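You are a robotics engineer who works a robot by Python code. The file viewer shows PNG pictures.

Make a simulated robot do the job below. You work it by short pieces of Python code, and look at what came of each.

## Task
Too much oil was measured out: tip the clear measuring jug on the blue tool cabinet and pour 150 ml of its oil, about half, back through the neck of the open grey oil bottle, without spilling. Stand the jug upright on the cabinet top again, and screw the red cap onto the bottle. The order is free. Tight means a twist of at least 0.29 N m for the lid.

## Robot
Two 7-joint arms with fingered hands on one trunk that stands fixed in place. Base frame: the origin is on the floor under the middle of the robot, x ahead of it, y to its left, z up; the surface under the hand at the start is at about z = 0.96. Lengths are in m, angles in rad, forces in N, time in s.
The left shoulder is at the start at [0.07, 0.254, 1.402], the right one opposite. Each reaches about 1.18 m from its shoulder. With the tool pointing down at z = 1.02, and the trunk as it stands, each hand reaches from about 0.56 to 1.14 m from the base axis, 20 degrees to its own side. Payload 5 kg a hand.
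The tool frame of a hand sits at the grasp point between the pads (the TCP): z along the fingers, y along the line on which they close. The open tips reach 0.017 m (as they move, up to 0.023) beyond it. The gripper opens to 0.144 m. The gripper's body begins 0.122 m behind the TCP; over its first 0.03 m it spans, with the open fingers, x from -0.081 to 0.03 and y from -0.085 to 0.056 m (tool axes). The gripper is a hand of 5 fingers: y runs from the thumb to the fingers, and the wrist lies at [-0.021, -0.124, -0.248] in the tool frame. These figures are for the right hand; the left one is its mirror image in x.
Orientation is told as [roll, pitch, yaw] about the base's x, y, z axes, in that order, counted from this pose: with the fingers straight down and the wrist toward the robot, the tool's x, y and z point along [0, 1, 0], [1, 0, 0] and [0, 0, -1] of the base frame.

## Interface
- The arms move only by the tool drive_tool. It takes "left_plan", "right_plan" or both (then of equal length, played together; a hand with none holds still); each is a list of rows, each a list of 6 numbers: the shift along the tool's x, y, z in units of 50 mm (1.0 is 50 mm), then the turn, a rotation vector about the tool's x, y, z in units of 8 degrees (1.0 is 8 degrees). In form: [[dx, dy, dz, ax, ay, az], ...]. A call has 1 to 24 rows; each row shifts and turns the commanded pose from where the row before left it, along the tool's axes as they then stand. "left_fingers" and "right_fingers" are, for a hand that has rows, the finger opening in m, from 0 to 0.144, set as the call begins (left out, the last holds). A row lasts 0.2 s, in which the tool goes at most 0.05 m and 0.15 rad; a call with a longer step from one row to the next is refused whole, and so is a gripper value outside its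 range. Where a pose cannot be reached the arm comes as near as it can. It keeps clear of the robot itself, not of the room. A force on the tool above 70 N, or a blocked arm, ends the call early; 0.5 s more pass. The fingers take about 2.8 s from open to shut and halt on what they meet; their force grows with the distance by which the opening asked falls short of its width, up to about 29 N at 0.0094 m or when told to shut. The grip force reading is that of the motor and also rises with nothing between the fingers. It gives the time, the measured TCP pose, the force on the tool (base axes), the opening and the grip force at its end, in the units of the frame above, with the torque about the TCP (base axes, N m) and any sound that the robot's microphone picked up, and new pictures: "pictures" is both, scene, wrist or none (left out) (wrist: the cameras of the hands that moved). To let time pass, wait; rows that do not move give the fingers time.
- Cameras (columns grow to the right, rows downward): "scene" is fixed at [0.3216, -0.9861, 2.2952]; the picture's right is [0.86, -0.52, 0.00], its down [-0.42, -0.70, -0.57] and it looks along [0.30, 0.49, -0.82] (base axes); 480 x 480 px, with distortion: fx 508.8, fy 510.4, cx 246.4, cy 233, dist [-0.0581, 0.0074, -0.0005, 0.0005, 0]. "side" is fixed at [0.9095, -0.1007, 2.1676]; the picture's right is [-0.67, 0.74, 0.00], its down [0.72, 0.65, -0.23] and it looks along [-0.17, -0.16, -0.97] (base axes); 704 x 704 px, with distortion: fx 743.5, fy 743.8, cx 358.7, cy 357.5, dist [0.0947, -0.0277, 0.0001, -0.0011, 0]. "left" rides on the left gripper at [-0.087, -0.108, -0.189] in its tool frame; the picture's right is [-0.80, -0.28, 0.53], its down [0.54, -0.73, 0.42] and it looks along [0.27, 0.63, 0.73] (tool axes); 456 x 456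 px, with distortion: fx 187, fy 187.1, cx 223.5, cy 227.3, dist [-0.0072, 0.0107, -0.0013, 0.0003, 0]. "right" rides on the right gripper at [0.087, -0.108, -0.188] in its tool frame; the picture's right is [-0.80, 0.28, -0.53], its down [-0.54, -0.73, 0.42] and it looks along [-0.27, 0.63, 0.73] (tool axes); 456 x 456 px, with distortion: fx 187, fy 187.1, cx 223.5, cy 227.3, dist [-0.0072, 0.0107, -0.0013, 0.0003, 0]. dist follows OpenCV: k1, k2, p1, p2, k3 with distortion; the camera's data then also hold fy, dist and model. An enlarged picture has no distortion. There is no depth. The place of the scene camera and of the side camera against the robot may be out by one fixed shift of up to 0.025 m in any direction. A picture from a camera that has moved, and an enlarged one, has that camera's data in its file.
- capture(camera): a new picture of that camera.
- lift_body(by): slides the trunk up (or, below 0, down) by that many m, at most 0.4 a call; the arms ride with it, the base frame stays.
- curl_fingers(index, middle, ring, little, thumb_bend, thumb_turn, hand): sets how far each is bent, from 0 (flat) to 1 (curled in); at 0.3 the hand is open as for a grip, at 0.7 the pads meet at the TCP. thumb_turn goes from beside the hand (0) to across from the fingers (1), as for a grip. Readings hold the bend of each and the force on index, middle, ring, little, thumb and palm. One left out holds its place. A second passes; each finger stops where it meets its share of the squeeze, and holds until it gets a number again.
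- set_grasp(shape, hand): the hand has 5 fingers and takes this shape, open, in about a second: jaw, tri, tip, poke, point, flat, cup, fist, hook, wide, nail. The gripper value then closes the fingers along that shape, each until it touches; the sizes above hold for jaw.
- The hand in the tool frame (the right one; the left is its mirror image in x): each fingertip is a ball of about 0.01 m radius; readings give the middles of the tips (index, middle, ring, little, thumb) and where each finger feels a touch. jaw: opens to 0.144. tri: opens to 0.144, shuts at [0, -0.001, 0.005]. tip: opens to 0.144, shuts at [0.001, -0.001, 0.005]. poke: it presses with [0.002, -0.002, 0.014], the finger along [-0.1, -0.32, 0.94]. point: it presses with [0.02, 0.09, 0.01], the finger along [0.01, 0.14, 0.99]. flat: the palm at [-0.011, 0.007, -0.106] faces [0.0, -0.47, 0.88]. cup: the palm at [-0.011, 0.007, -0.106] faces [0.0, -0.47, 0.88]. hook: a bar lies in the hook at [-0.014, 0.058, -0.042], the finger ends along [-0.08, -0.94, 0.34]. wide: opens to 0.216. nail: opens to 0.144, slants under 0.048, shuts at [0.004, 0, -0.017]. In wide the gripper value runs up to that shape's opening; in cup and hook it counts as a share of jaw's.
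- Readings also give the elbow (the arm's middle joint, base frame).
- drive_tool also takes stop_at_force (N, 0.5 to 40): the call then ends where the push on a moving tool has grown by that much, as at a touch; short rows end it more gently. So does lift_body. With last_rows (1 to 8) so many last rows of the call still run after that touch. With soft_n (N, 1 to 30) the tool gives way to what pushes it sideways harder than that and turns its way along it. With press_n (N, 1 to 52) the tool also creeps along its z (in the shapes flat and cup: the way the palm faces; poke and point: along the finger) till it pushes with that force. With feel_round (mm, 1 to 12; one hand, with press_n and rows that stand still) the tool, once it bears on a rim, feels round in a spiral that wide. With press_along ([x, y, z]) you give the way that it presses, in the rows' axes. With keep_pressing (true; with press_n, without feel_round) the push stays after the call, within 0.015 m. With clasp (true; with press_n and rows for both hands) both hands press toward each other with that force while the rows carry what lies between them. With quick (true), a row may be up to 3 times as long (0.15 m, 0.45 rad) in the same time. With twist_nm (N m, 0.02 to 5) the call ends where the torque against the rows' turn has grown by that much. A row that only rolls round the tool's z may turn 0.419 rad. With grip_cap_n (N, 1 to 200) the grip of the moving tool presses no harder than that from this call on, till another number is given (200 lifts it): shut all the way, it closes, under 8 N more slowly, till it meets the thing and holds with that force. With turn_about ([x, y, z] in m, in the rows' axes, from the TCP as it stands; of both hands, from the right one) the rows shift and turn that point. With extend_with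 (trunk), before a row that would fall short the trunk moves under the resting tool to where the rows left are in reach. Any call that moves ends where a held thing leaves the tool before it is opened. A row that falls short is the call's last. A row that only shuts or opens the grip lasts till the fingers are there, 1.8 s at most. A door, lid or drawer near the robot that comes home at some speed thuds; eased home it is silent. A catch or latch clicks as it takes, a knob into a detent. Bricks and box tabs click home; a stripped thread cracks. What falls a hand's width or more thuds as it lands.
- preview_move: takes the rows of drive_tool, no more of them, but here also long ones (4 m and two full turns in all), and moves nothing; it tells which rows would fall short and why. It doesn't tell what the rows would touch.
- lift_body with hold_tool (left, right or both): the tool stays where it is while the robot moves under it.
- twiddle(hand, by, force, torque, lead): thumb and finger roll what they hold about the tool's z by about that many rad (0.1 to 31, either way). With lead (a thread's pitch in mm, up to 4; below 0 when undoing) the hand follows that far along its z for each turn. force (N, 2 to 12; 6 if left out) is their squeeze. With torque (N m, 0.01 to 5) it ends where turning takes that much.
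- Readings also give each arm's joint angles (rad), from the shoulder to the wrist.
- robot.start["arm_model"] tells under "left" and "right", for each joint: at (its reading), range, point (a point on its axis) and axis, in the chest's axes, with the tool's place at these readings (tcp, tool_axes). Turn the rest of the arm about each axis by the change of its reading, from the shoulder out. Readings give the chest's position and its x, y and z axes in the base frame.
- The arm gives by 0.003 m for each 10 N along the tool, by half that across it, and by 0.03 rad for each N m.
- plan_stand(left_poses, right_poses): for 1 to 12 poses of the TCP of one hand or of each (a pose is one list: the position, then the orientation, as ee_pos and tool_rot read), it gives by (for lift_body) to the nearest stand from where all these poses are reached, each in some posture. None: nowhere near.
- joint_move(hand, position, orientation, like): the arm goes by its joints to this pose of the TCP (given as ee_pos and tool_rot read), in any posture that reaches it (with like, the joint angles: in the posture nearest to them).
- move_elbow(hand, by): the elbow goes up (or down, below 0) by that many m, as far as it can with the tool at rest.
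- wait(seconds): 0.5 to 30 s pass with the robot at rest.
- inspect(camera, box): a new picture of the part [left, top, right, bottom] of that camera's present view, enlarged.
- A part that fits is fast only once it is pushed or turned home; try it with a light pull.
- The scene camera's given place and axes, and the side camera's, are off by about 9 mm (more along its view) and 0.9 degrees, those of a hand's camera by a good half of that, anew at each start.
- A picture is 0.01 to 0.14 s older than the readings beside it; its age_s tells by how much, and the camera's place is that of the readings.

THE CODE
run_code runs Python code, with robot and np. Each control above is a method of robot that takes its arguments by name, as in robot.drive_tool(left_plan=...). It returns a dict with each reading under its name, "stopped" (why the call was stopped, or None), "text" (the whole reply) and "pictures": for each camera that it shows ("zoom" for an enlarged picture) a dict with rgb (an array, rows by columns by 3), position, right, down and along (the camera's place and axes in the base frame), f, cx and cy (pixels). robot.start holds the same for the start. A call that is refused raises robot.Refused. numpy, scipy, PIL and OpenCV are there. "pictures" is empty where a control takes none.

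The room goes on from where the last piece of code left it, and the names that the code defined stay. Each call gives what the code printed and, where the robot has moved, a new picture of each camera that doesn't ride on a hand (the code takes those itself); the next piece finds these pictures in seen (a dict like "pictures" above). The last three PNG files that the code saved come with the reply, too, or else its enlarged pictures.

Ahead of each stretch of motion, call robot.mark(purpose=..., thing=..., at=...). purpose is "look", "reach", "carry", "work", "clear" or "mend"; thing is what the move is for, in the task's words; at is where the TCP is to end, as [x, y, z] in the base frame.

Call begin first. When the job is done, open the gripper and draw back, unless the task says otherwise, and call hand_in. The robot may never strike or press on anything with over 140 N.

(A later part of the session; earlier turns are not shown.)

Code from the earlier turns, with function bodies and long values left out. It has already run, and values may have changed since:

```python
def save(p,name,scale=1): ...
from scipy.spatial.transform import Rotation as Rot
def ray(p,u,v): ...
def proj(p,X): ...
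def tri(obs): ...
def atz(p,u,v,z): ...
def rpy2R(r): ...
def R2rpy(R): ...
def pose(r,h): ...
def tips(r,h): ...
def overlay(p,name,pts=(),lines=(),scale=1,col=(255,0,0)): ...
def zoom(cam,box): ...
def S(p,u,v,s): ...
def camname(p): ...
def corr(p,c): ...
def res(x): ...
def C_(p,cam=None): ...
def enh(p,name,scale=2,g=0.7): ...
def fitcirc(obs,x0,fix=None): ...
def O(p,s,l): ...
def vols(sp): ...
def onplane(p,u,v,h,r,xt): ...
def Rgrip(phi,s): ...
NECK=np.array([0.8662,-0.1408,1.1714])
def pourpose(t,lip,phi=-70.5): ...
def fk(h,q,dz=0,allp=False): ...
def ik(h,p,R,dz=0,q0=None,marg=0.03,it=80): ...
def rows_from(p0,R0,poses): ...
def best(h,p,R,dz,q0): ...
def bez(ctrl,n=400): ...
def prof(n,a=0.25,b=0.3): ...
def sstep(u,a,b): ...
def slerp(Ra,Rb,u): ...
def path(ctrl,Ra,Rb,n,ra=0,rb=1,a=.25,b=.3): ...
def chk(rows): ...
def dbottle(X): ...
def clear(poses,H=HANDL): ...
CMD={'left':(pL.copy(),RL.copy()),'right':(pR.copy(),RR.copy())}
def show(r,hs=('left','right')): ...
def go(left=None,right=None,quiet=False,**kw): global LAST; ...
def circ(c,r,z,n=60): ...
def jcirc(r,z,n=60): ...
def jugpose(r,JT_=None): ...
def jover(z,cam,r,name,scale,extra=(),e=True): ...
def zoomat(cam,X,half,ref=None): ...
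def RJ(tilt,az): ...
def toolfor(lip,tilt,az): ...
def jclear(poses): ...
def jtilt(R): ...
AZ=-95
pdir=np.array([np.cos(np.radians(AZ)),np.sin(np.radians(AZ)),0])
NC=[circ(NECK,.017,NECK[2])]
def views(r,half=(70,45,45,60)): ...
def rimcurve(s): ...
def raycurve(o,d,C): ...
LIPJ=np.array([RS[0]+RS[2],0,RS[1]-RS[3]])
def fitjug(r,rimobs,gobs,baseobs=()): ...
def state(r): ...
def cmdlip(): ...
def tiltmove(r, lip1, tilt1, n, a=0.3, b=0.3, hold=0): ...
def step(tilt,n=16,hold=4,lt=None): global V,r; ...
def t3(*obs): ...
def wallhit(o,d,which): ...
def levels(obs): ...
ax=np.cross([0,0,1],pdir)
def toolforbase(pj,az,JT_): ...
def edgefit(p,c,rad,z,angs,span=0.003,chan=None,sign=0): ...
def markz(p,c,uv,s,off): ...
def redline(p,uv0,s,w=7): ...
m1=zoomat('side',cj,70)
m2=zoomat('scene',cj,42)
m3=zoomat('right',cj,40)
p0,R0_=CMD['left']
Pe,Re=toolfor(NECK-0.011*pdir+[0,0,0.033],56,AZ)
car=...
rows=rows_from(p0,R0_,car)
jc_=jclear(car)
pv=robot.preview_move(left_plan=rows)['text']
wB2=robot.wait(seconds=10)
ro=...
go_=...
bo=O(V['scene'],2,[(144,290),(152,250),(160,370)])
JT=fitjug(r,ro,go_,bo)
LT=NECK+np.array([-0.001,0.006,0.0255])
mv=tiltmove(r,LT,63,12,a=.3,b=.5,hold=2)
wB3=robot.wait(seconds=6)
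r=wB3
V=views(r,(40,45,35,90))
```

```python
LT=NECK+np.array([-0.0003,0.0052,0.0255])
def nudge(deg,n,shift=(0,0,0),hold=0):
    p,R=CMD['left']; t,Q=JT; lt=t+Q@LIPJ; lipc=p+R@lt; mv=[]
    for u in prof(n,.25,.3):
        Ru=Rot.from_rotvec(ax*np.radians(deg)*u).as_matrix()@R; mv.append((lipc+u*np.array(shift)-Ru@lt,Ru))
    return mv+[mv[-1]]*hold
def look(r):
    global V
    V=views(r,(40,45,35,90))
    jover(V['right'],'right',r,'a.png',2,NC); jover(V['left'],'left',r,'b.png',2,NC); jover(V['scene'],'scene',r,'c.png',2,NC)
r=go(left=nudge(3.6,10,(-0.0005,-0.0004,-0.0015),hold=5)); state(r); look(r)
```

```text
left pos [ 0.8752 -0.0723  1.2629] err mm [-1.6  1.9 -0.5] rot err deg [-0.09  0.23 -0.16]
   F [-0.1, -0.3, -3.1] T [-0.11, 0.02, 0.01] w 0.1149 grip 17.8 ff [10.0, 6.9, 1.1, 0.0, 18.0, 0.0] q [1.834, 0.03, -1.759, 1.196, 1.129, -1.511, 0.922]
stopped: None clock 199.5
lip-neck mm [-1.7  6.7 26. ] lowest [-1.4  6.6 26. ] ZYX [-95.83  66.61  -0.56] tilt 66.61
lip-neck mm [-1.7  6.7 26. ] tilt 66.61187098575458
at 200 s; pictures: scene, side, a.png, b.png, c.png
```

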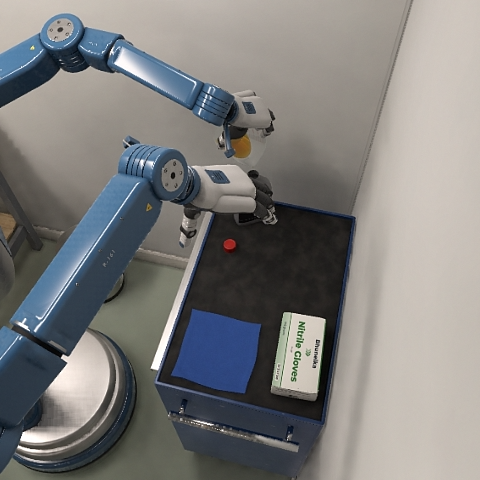

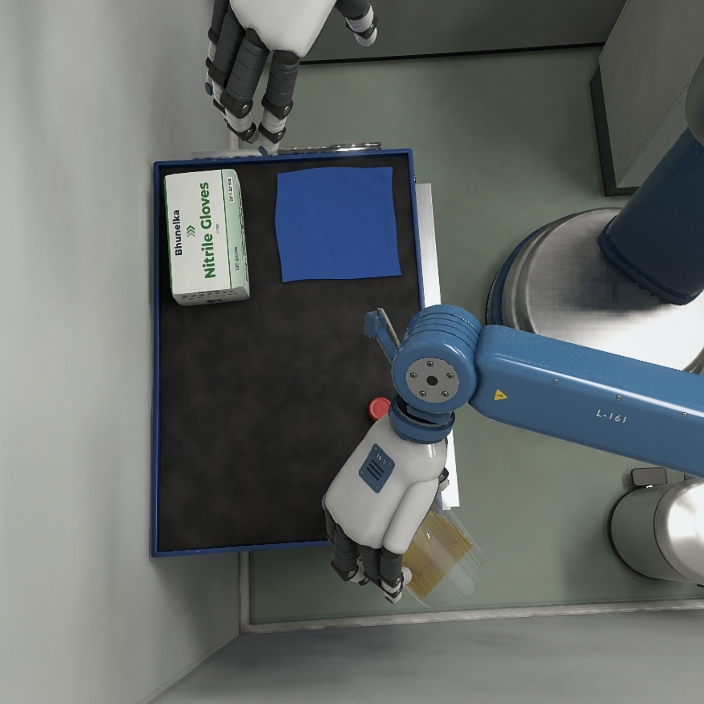

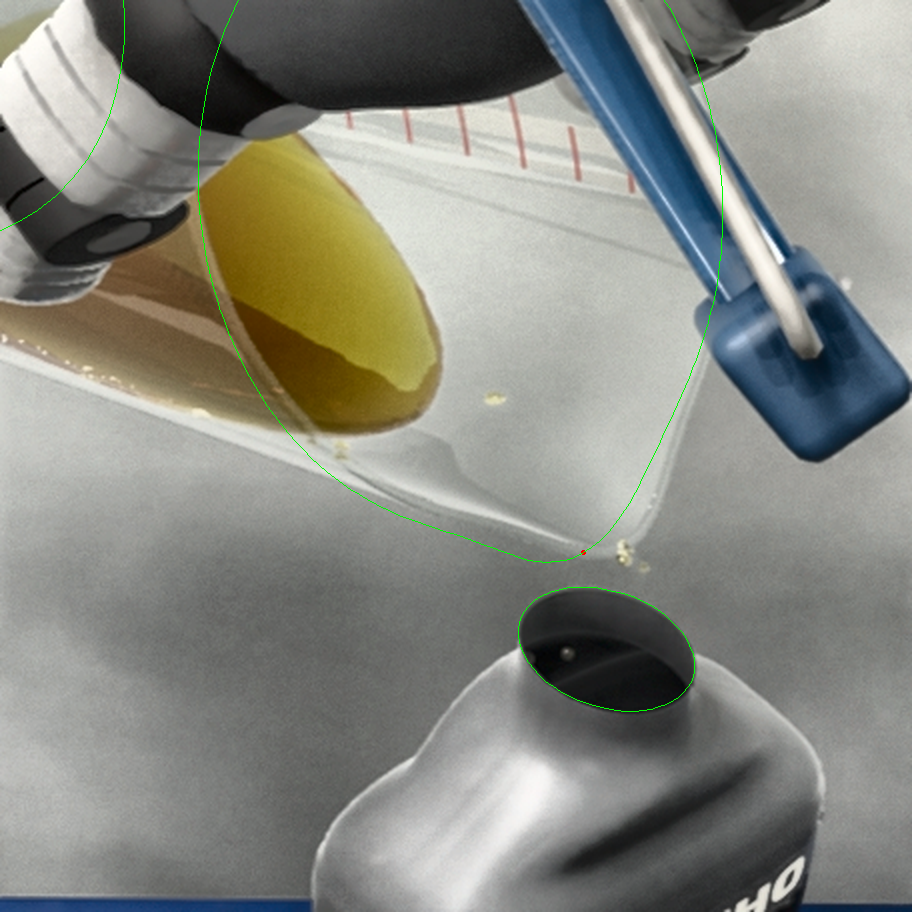

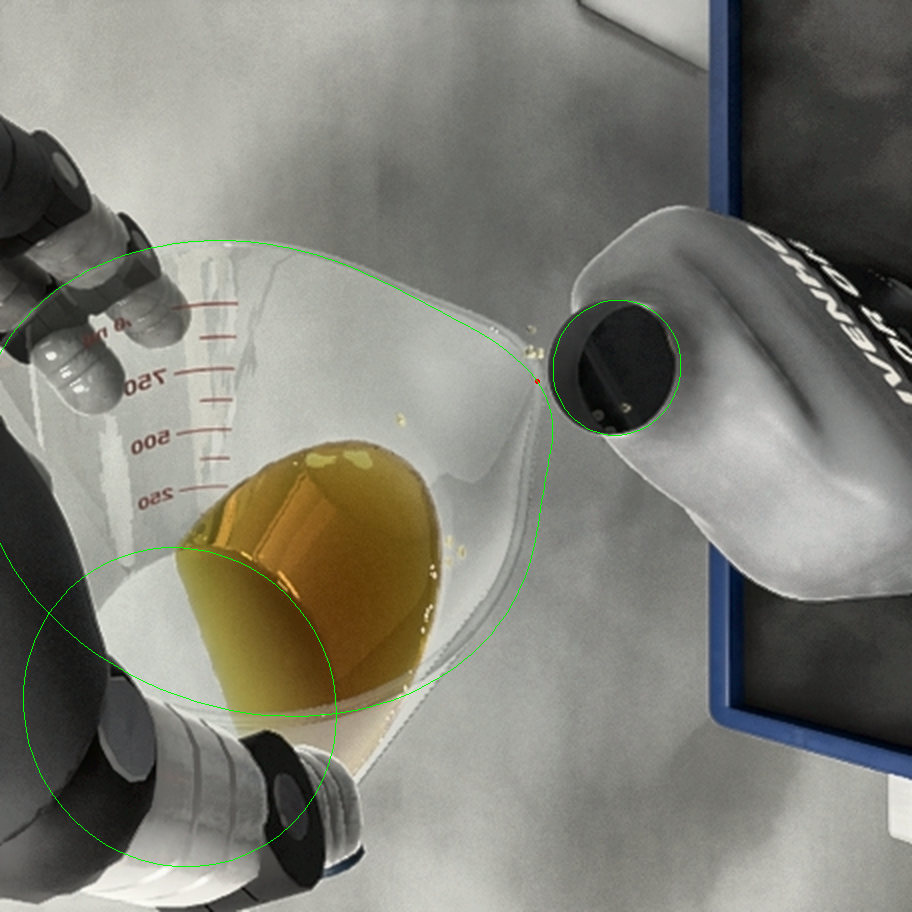

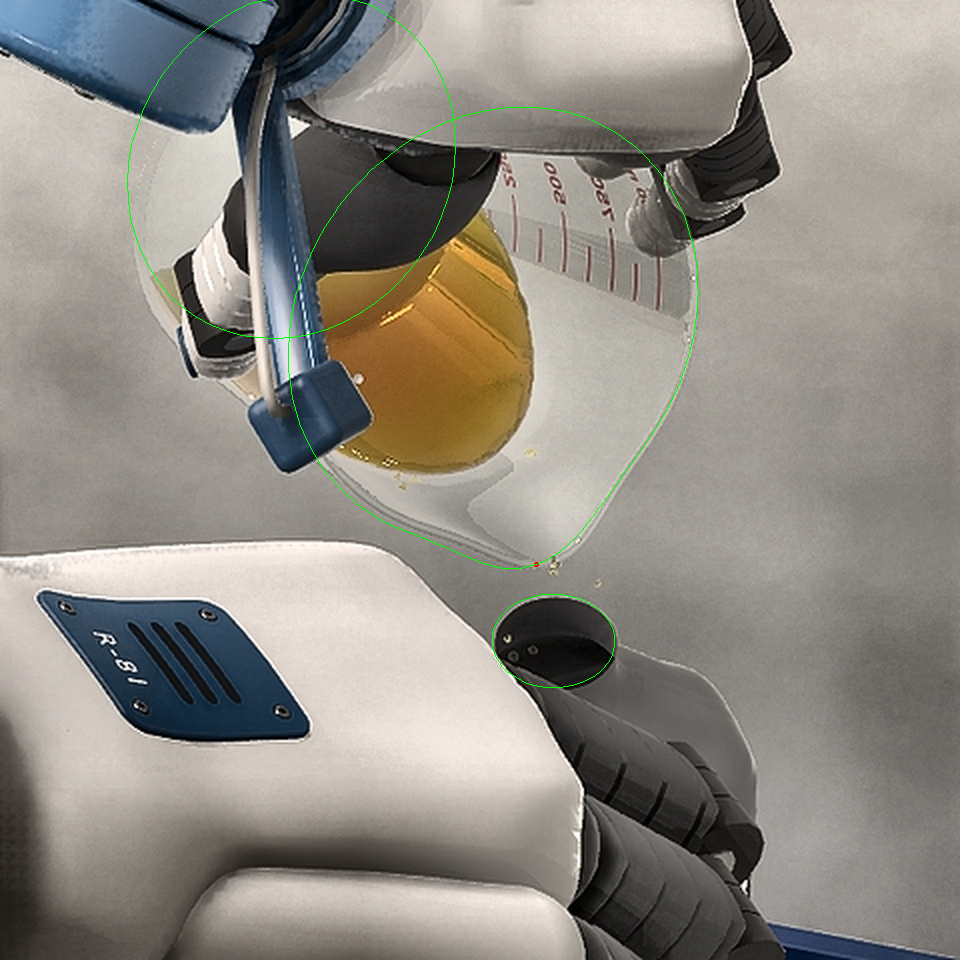

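```python
print('lip drop',*t3(S(V['right'],624,552,2),S(V['left'],534,352,2),S(V['scene'],554,566,2)))
r=robot.curl_fingers(hand='left',ring=0.8)
show(r,['left']); print(r['left_touch'],r['left_bend'])
look(r)
```

```text
lip drop [-0.3 -0.7 32.3] [0.3 0.7 0.5]
left pos [ 0.8753 -0.0722  1.2629] err mm [-1.5  2.  -0.5] rot err deg [-0.16  0.07 -0.16]
   F [0.0, 0.0, -3.4] T [-0.11, -0.01, 0.02] w 0.1148 grip 21.1 ff [10.8, 6.2, 5.4, 0.0, 19.9, 0.0] q [1.834, 0.03, -1.759, 1.196, 1.129, -1.511, 0.922]
stopped: None clock 200.4
[[-0.0097, 0.0538, 0.0053], [0.0153, 0.0474, 0.0093], [0.0378, 0.0332, 0.0089], None, [-0.0069, -0.0605, 0.0042]] [0.41, 0.44, 0.53, 0.44, 0.42, 0.97]
lip-neck mm [-1.4  6.7 26. ] tilt 66.55232979950115
at 201 s; pictures: scene, side, a.png, b.png, c.png
```

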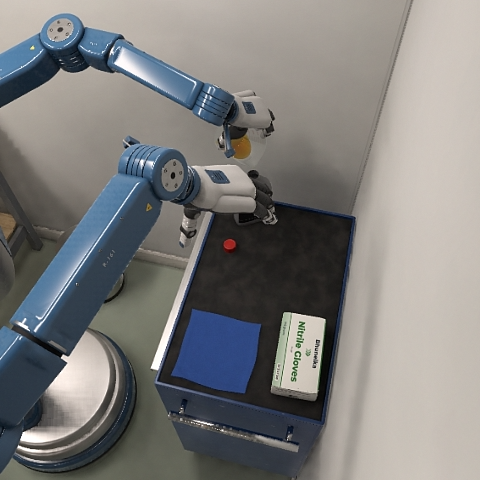

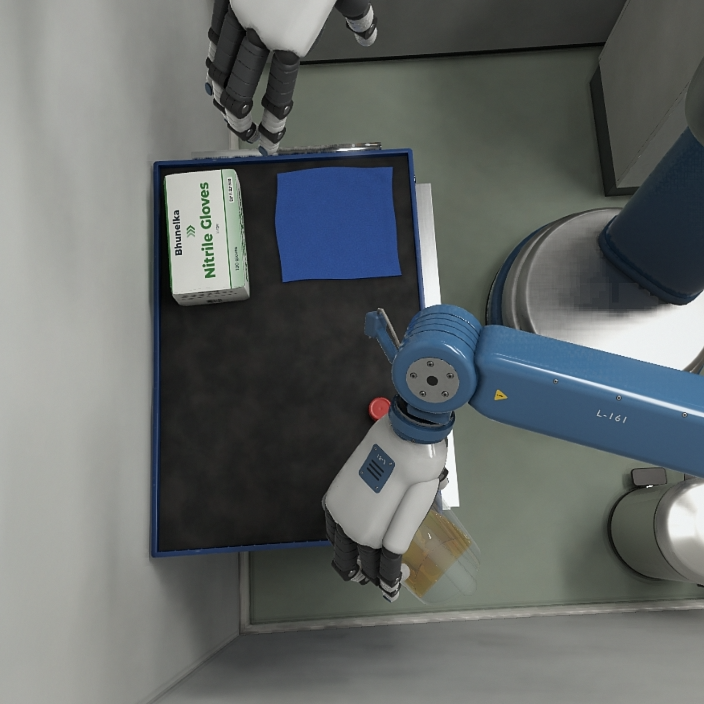

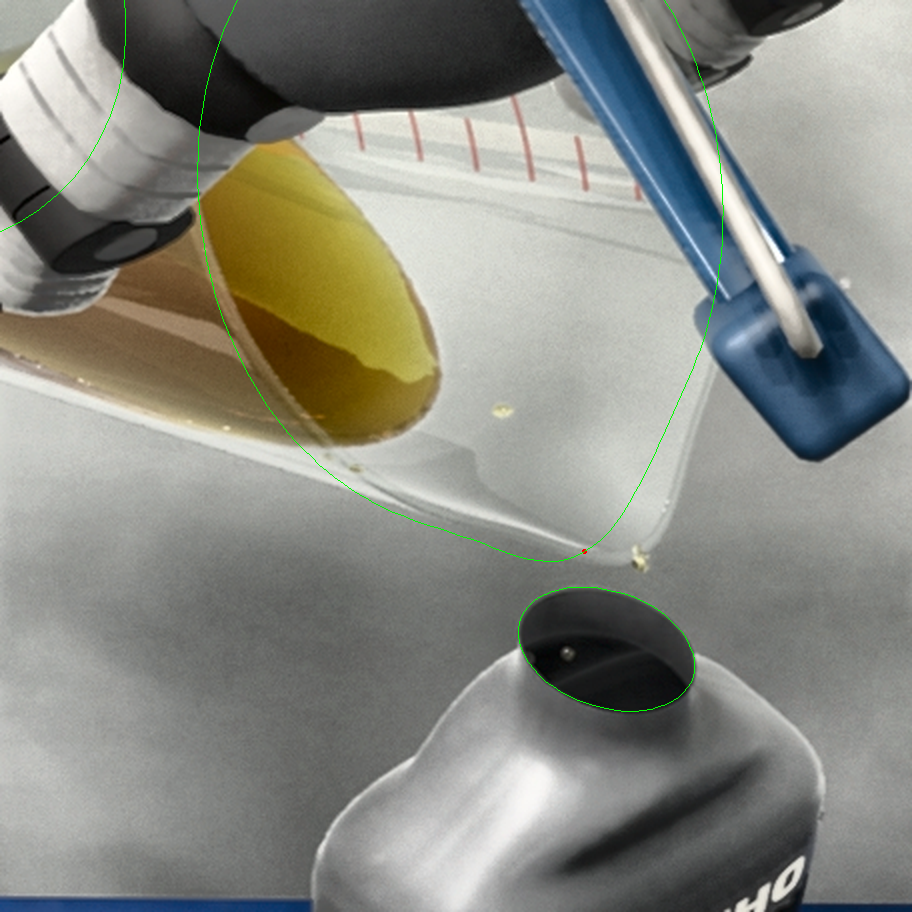

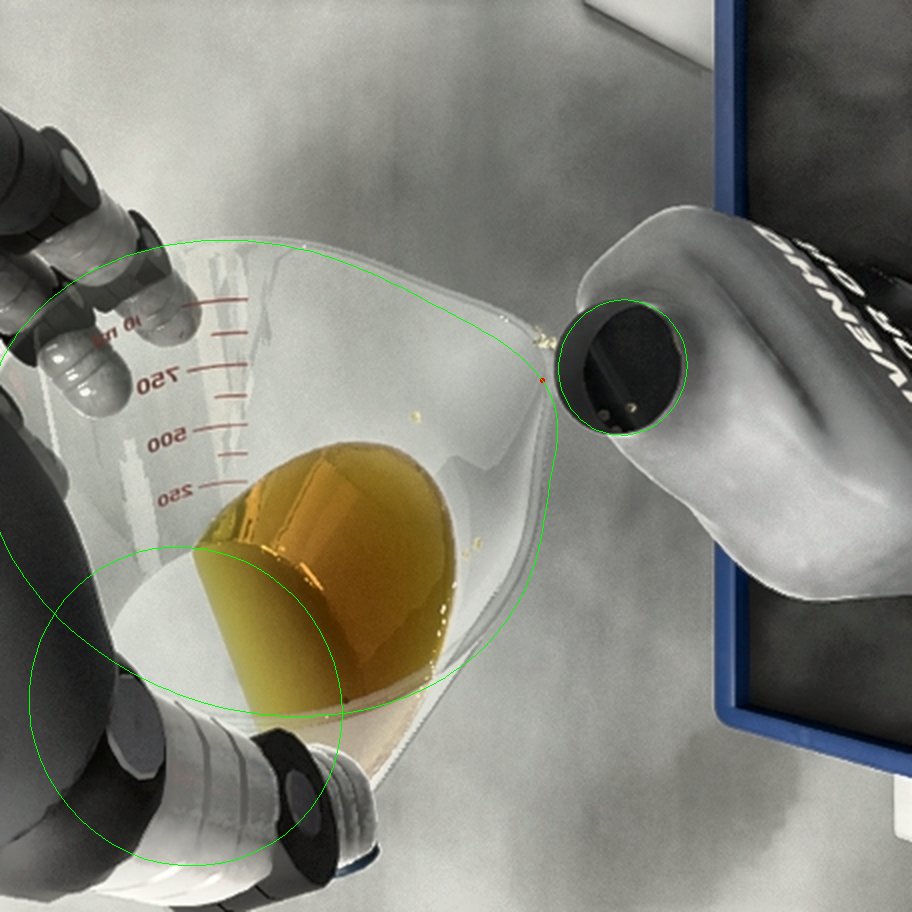

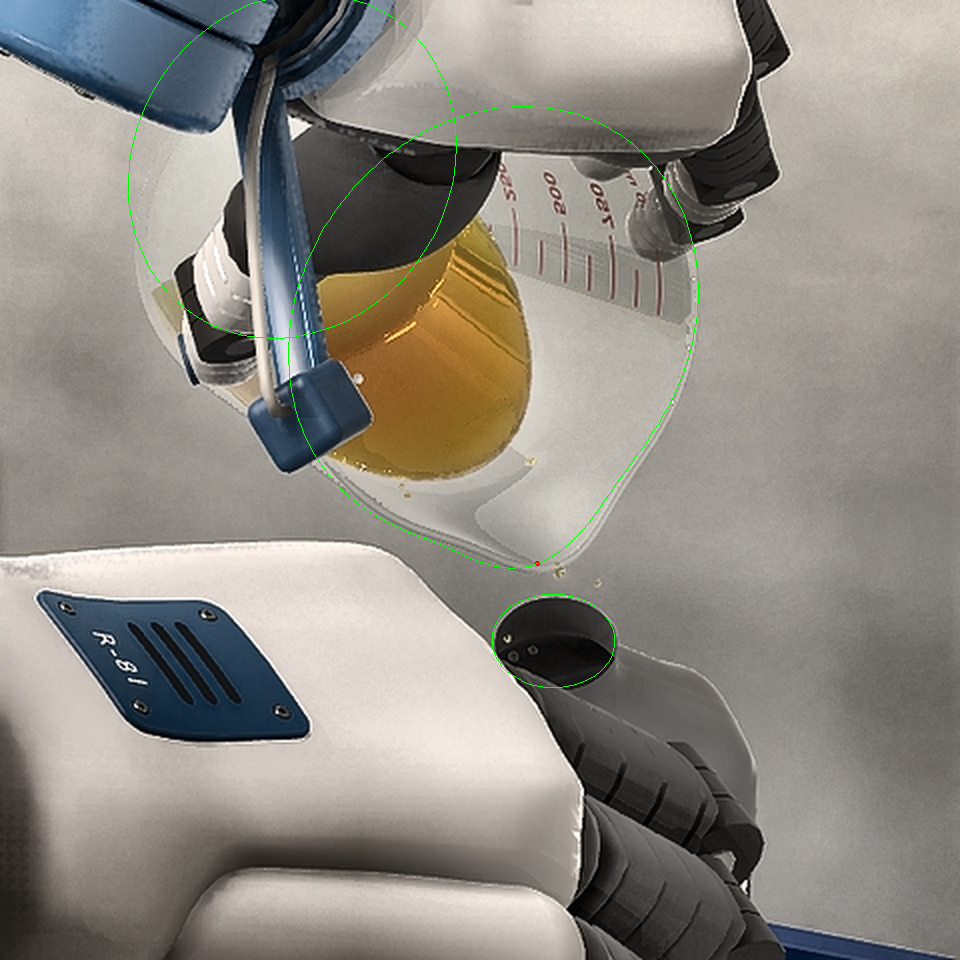

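```python
ro=O(V['right'],2,[(712,385),(690,455),(668,520),(650,552),(620,566),(580,562),(500,540),(410,508),(320,448),(250,360),(205,260)])+O(V['left'],2,[(240,236),(330,247),(420,280),(500,311),(538,337),(555,375),(550,450),(535,560),(505,625),(460,670),(380,710),(300,723)])+O(V['scene'],2,[(700,300),(685,390),(640,465),(600,535),(575,563),(545,572),(500,566),(420,537),(350,492),(320,460)])
go_=list(zip(O(V['left'],2,[(182,305),(248,299),(211,335),(248,333),(187,371),(248,364),(215,397),(248,396),(193,431),(248,425),(218,455),(248,454)]),range(12)))+list(zip(O(V['right'],2,[(577,137),(586,191),(532,182),(469,119),(478,172),(421,161),(363,152)]),[2,3,5,6,7,9,11]))+list(zip(O(V['scene'],2,[(660,316),(637,269),(636,307),(613,236),(613,298),(590,255),(589,291),(563,223),(565,283),(541,240),(541,275)]),range(1,12)))
bo=O(V['scene'],2,[(135,215),(142,170),(143,275)])
JT=fitjug(r,ro,go_,bo); state(r)
print('lip drop',*t3(S(V['right'],639,559,2),S(V['left'],545,342,2),S(V['scene'],560,571,2)))
t,Q=JT
for c in r['left_touch']:
    if c: X=Q.T@(np.array(c)-t); print(X,round(np.hypot(*X[:2]),4),round(np.degrees(np.arctan2(X[1],X[0]))))
LT=NECK+np.array([-0.0003,0.0055,0.0255])
for tt in (65,68,72,76): print(tt,robot.preview_move(left_plan=rows_from(*CMD['left'],tiltmove(r,LT,tt,2)))['text'][:120])
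```

```text
shift mm [ 2.5 -1.6  1.7] rot deg [-1.22 -9.14  0.67] rms mm 0.6
lip-neck mm [-2.3 -3.7 34.2] lowest [-2.3 -3.7 34.2] ZYX [-93.98  57.41  -0.06] tilt 57.41
lip drop [-0.2 -3.7 33.1] [0.5 0.9 0.6]
[-0.0022  0.0598  0.1121] 0.0598 92
[-0.0216  0.0544  0.0954] 0.0585 112
[-0.0414  0.0411  0.0837] 0.0584 135
[-0.0094 -0.0543  0.1093] 0.0551 -100
65 every row is in reach
left fingertips at the last pose, as now bent (base frame): [[0.937, -0.084, 1.249], [0.935, -0.05
68 every row is in reach
left fingertips at the last pose, as now bent (base frame): [[0.937, -0.087, 1.252], [0.934, -0.06
72 every row is in reach
left fingertips at the last pose, as now bent (base frame): [[0.937, -0.091, 1.256], [0.934, -0.06
76 every row is in reach
left fingertips at the last pose, as now bent (base frame): [[0.937, -0.095, 1.259], [0.933, -0.07
at 201 s; pictures: scene, side
```

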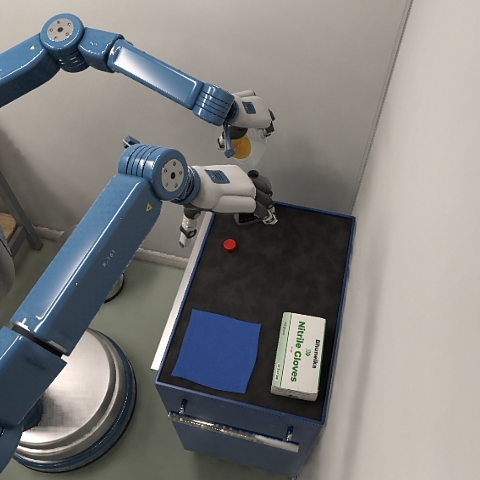

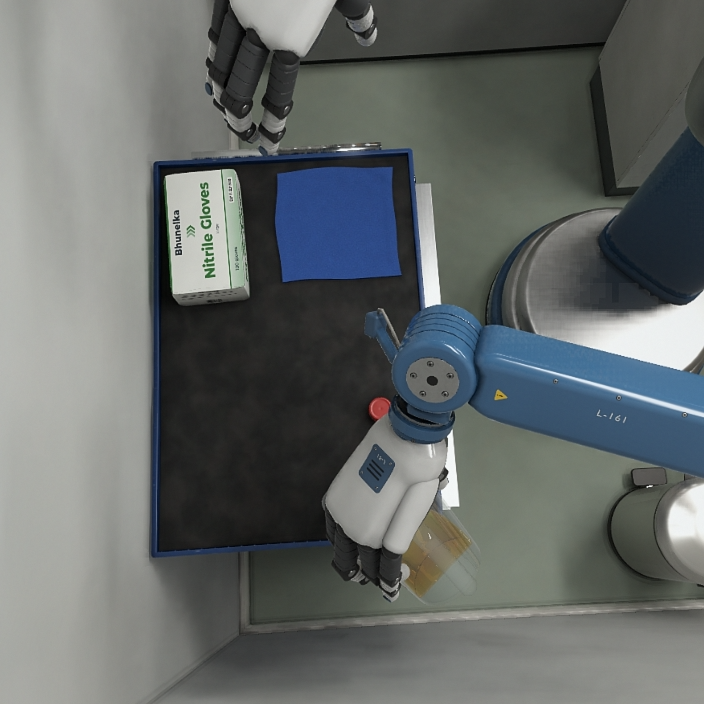

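```python
LT=NECK+np.array([-0.002,0.0062,0.0255])
r=go(left=tiltmove(r,LT,65,16,a=.25,b=.35,hold=4)); print(r['left_touch']); state(r); look(r)
```

```text
left pos [ 0.8754 -0.0701  1.2619] err mm [-2.4  2.6 -1.9] rot err deg [-0.38 -0.06  0.07]
   F [0.3, 0.7, -1.8] T [-0.14, 0.0, 0.02] w 0.1144 grip 20.8 ff [10.9, 6.2, 4.3, 0.0, 20.2, 0.0] q [1.751, -0.014, -1.653, 1.152, 0.949, -1.642, 0.81]
stopped: None clock 205.2
[[-0.0116, 0.0538, 0.0053], [0.0146, 0.0477, 0.0091], [0.0384, 0.0326, 0.0095], None, [-0.0077, -0.0602, 0.0038]]
lip-neck mm [-2.4  6.5 24.3] lowest [-2.4  6.5 24.3] ZYX [-94.42  64.8    0.4 ] tilt 64.8
lip-neck mm [-2.4  6.5 24.3] tilt 64.79796194504803
at 205 s; pictures: scene, side, a.png, b.png, c.png
```

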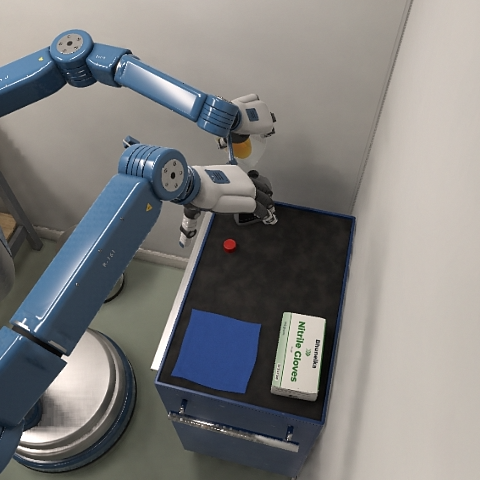

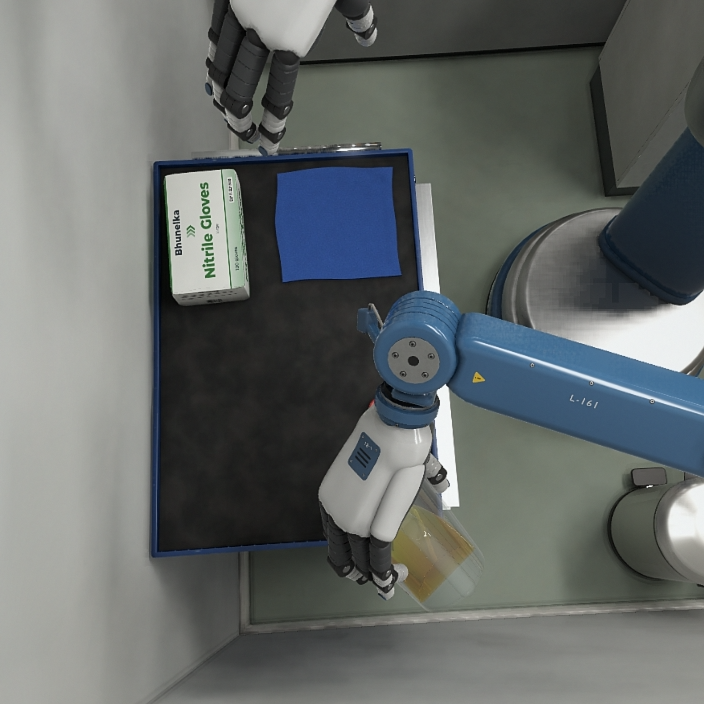

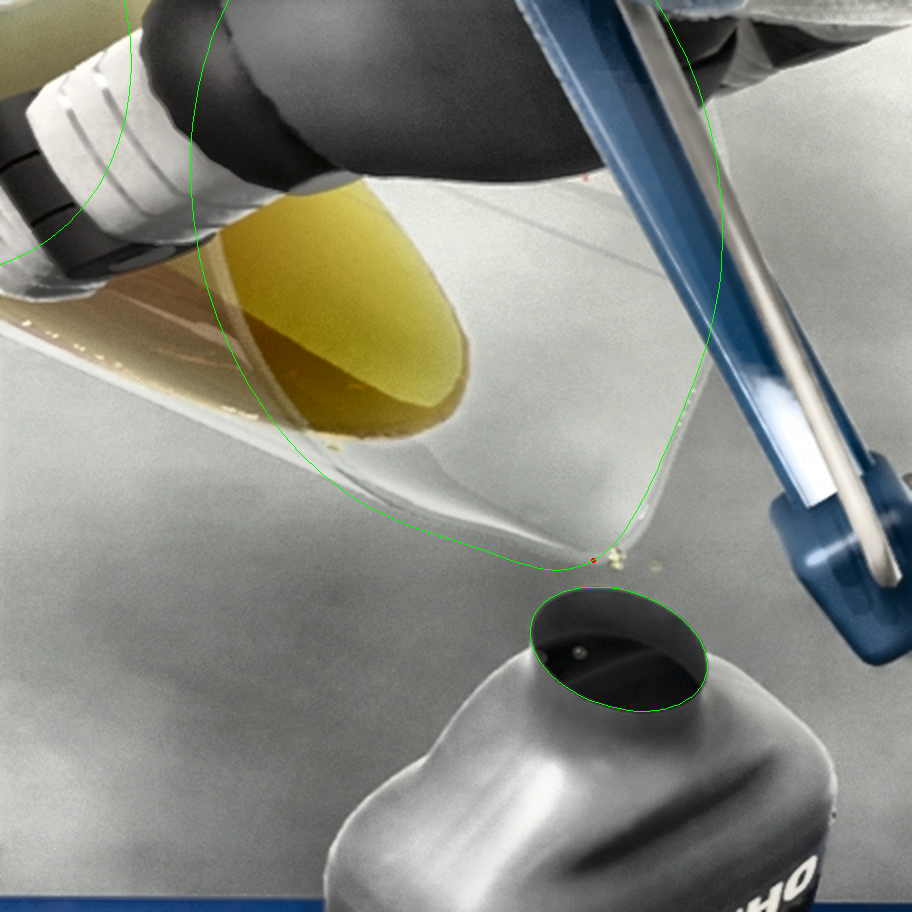

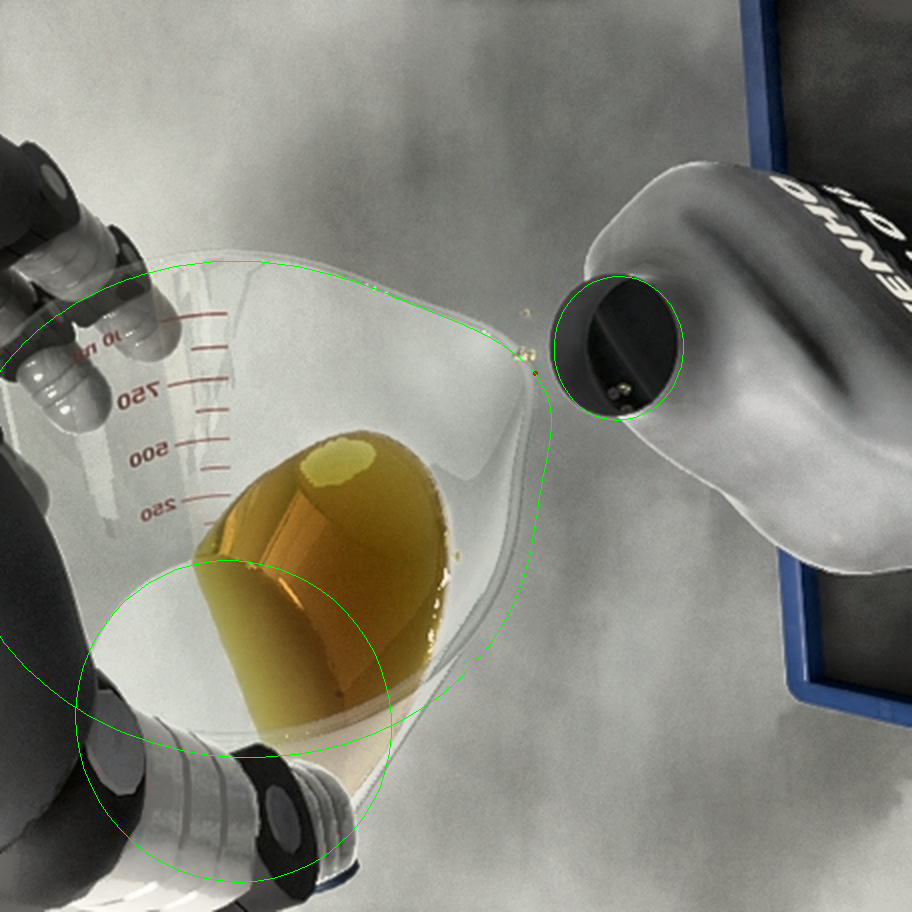

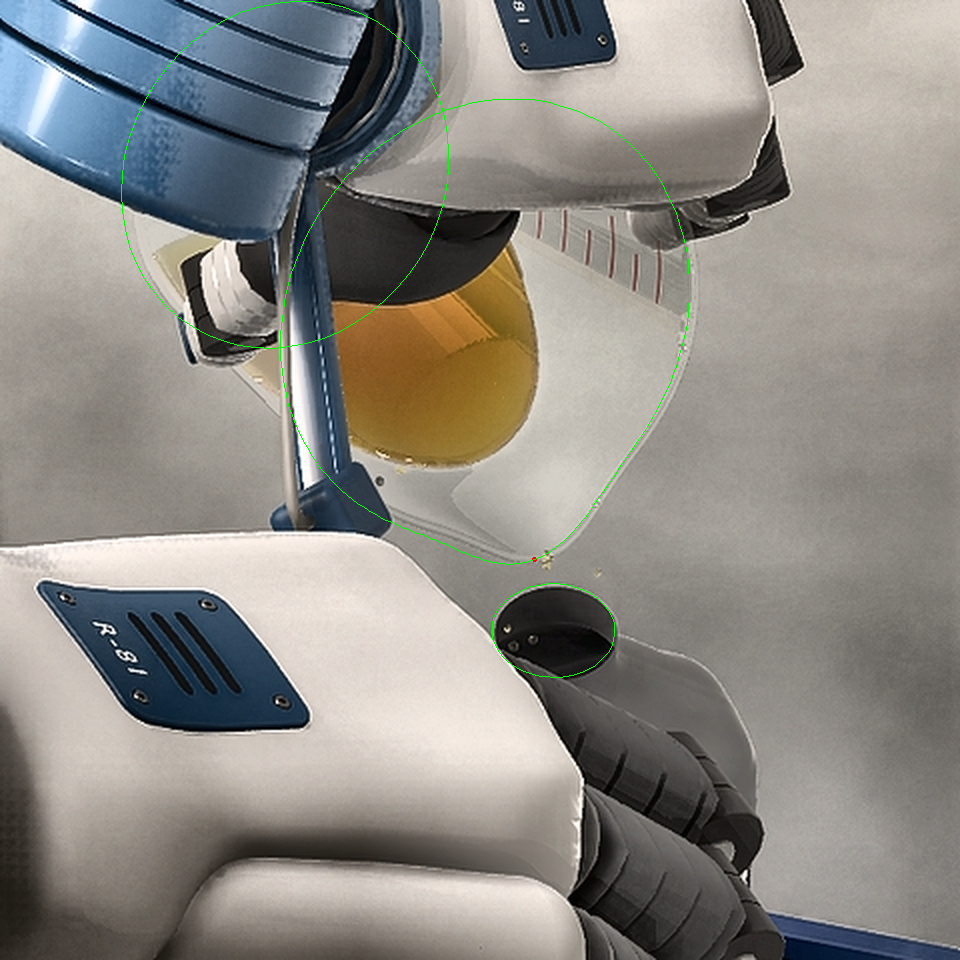

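```python
print(r['left_mean force']); d_=t3(S(V['right'],616,558,2),S(V['left'],526,354,2),S(V['scene'],547,559,2)); print('lip drop',*d_)
sh=(np.array([0,6,26.5])-d_[0])*1e-3; print(sh); sh=np.clip(sh,-.003,.003)
r=go(left=nudge(3.0,12,sh,hold=6)); print(r['left_mean force'],r['left_touch']); state(r); look(r)
```

```text
[-0.18, -0.08, -2.96]
lip drop [-0.2  3.1 27. ] [0.4 0.7 0.4]
[ 0.0002  0.0029 -0.0005]
left pos [ 0.8761 -0.0703  1.2646] err mm [-1.6  3.1 -2. ] rot err deg [-0.23 -0.12  0.05]
   F [-0.8, 0.4, -3.7] T [-0.12, -0.02, -0.02] w 0.1144 grip 21.2 ff [10.8, 6.3, 4.2, 0.0, 20.3, 0.1] q [1.756, -0.042, -1.674, 1.124, 0.937, -1.663, 0.784]
stopped: None clock 209.1
[0.13, -0.03, -3.05] [[-0.0109, 0.0539, 0.0058], [0.0147, 0.0484, 0.0086], [0.0385, 0.032, 0.0096], None, [-0.0068, -0.0596, 0.0045]]
lip-neck mm [-1.4 10.  23.5] lowest [-1.4 10.  23.5] ZYX [-94.27  67.95   0.58] tilt 67.95
lip-neck mm [-1.4 10.  23.5] tilt 67.94868087777819
at 209 s; pictures: scene, side, a.png, b.png, c.png
```

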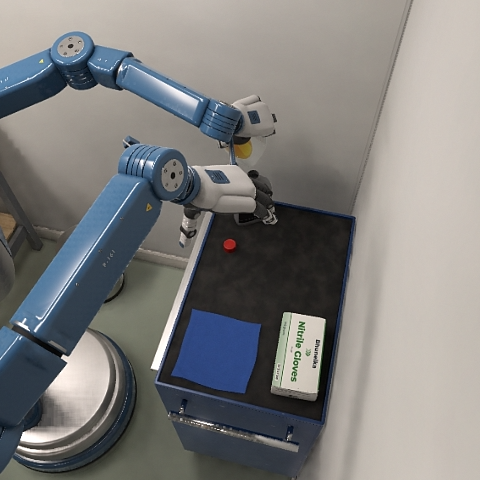

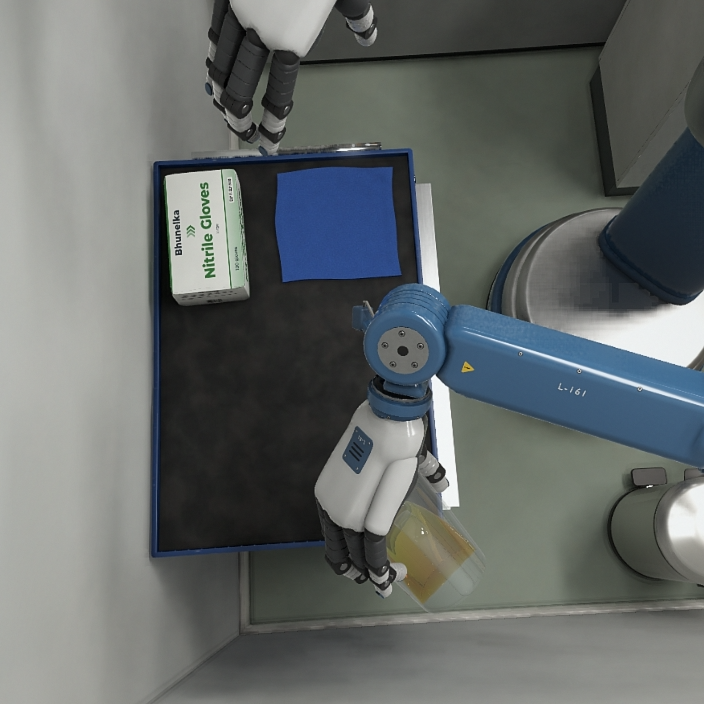

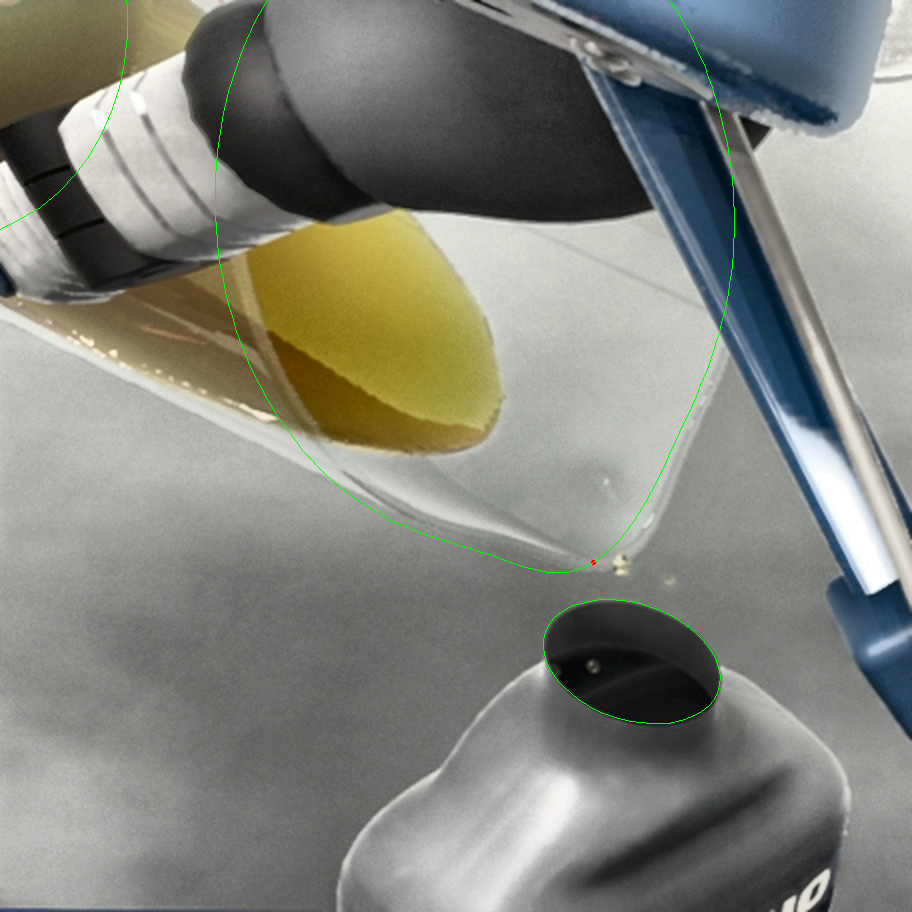

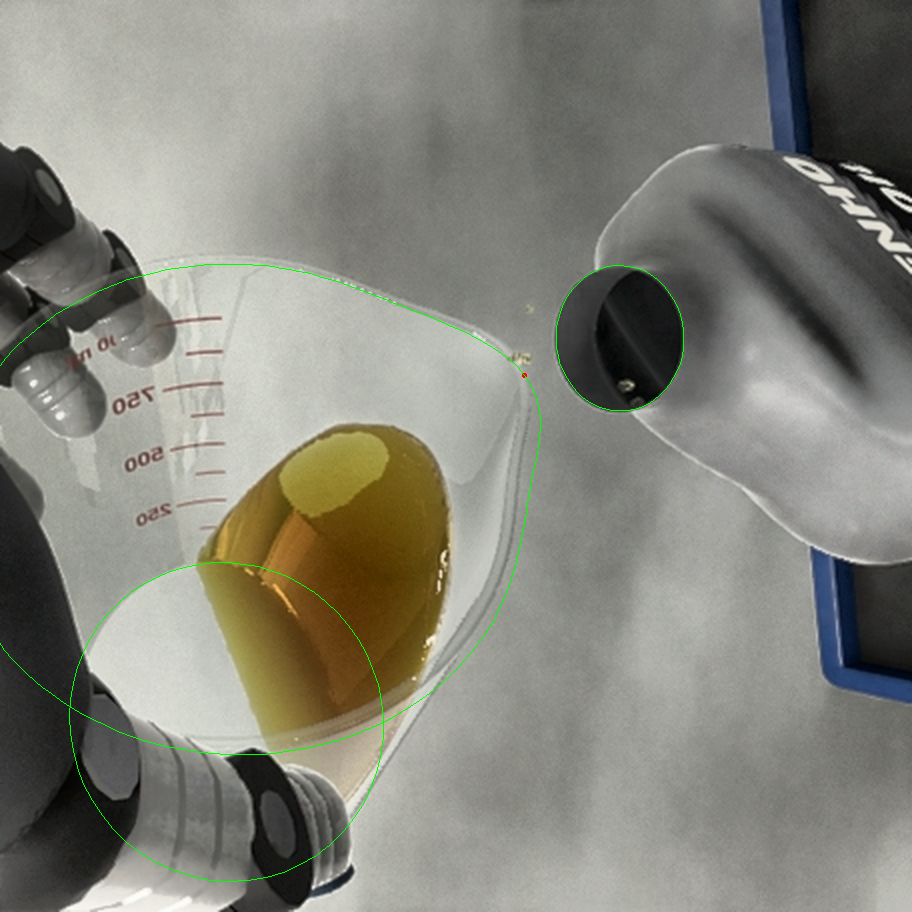

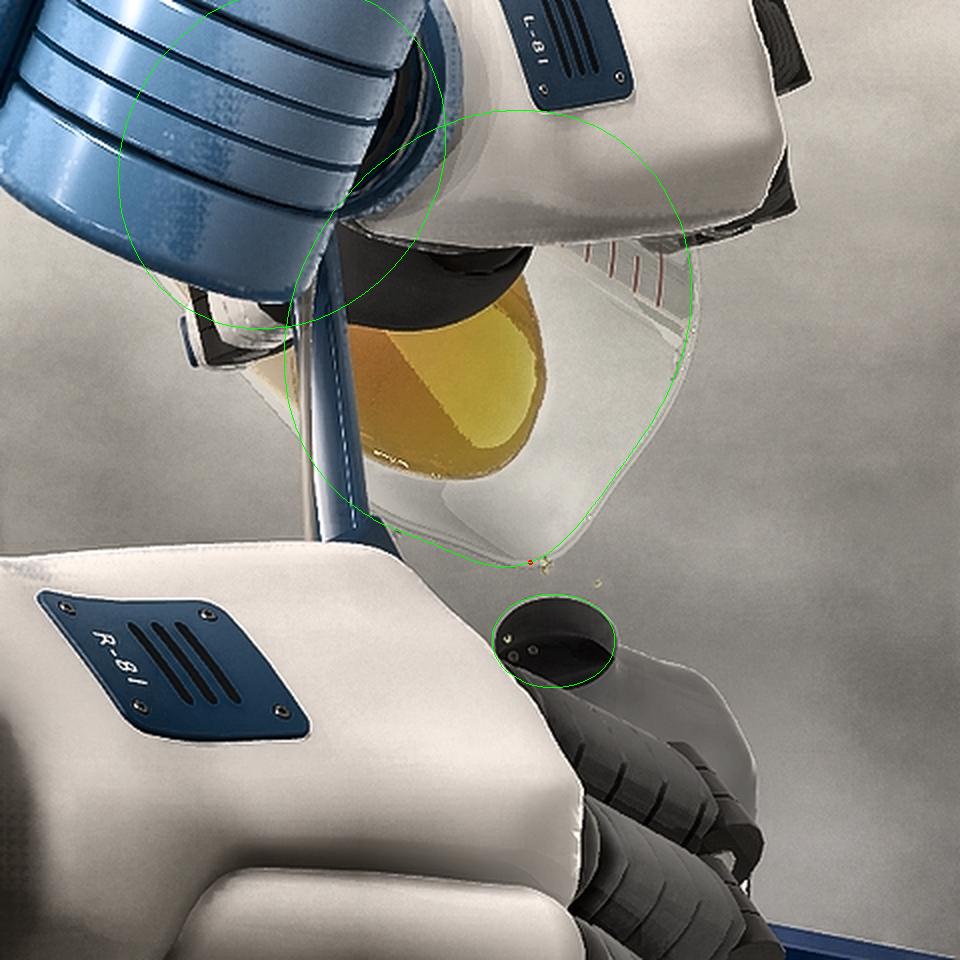

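```python
d_=t3(S(V['right'],621,564,2),S(V['left'],520,358,2),S(V['scene'],546,565,2)); print('lip drop',*d_)
sh=np.clip((np.array([0,5,26])-d_[0])*1e-3,-.002,.002); print(sh)
r=go(left=nudge(1.5,7,sh,hold=8)); print(r['left_mean force'],r['left_touch']); state(r); look(r)
```

```text
lip drop [ 0.7  5.8 25.8] [0.3 0.6 0.3]
[-0.0007 -0.0008  0.0002]
left pos [ 0.8749 -0.0739  1.2672] err mm [-1.9  2.1 -1.1] rot err deg [-0.11 -0.    0.18]
   F [-0.9, 0.1, -2.2] T [-0.13, 0.0, -0.01] w 0.1144 grip 20.9 ff [10.7, 6.3, 4.4, 0.0, 20.1, 0.1] q [1.761, -0.061, -1.682, 1.107, 0.934, -1.679, 0.768]
stopped: None clock 212.2
[-0.3, -0.12, -2.93] [[-0.011, 0.0547, 0.0063], [0.0147, 0.0479, 0.0086], [0.0377, 0.032, 0.0094], None, [-0.007, -0.0602, 0.0042]]
lip-neck mm [-2.4  8.4 24.4] lowest [-2.4  8.4 24.4] ZYX [-94.42  69.56   0.27] tilt 69.56
lip-neck mm [-2.4  8.4 24.4] tilt 69.55699261135517
at 212 s; pictures: scene, side, a.png, b.png, c.png
```

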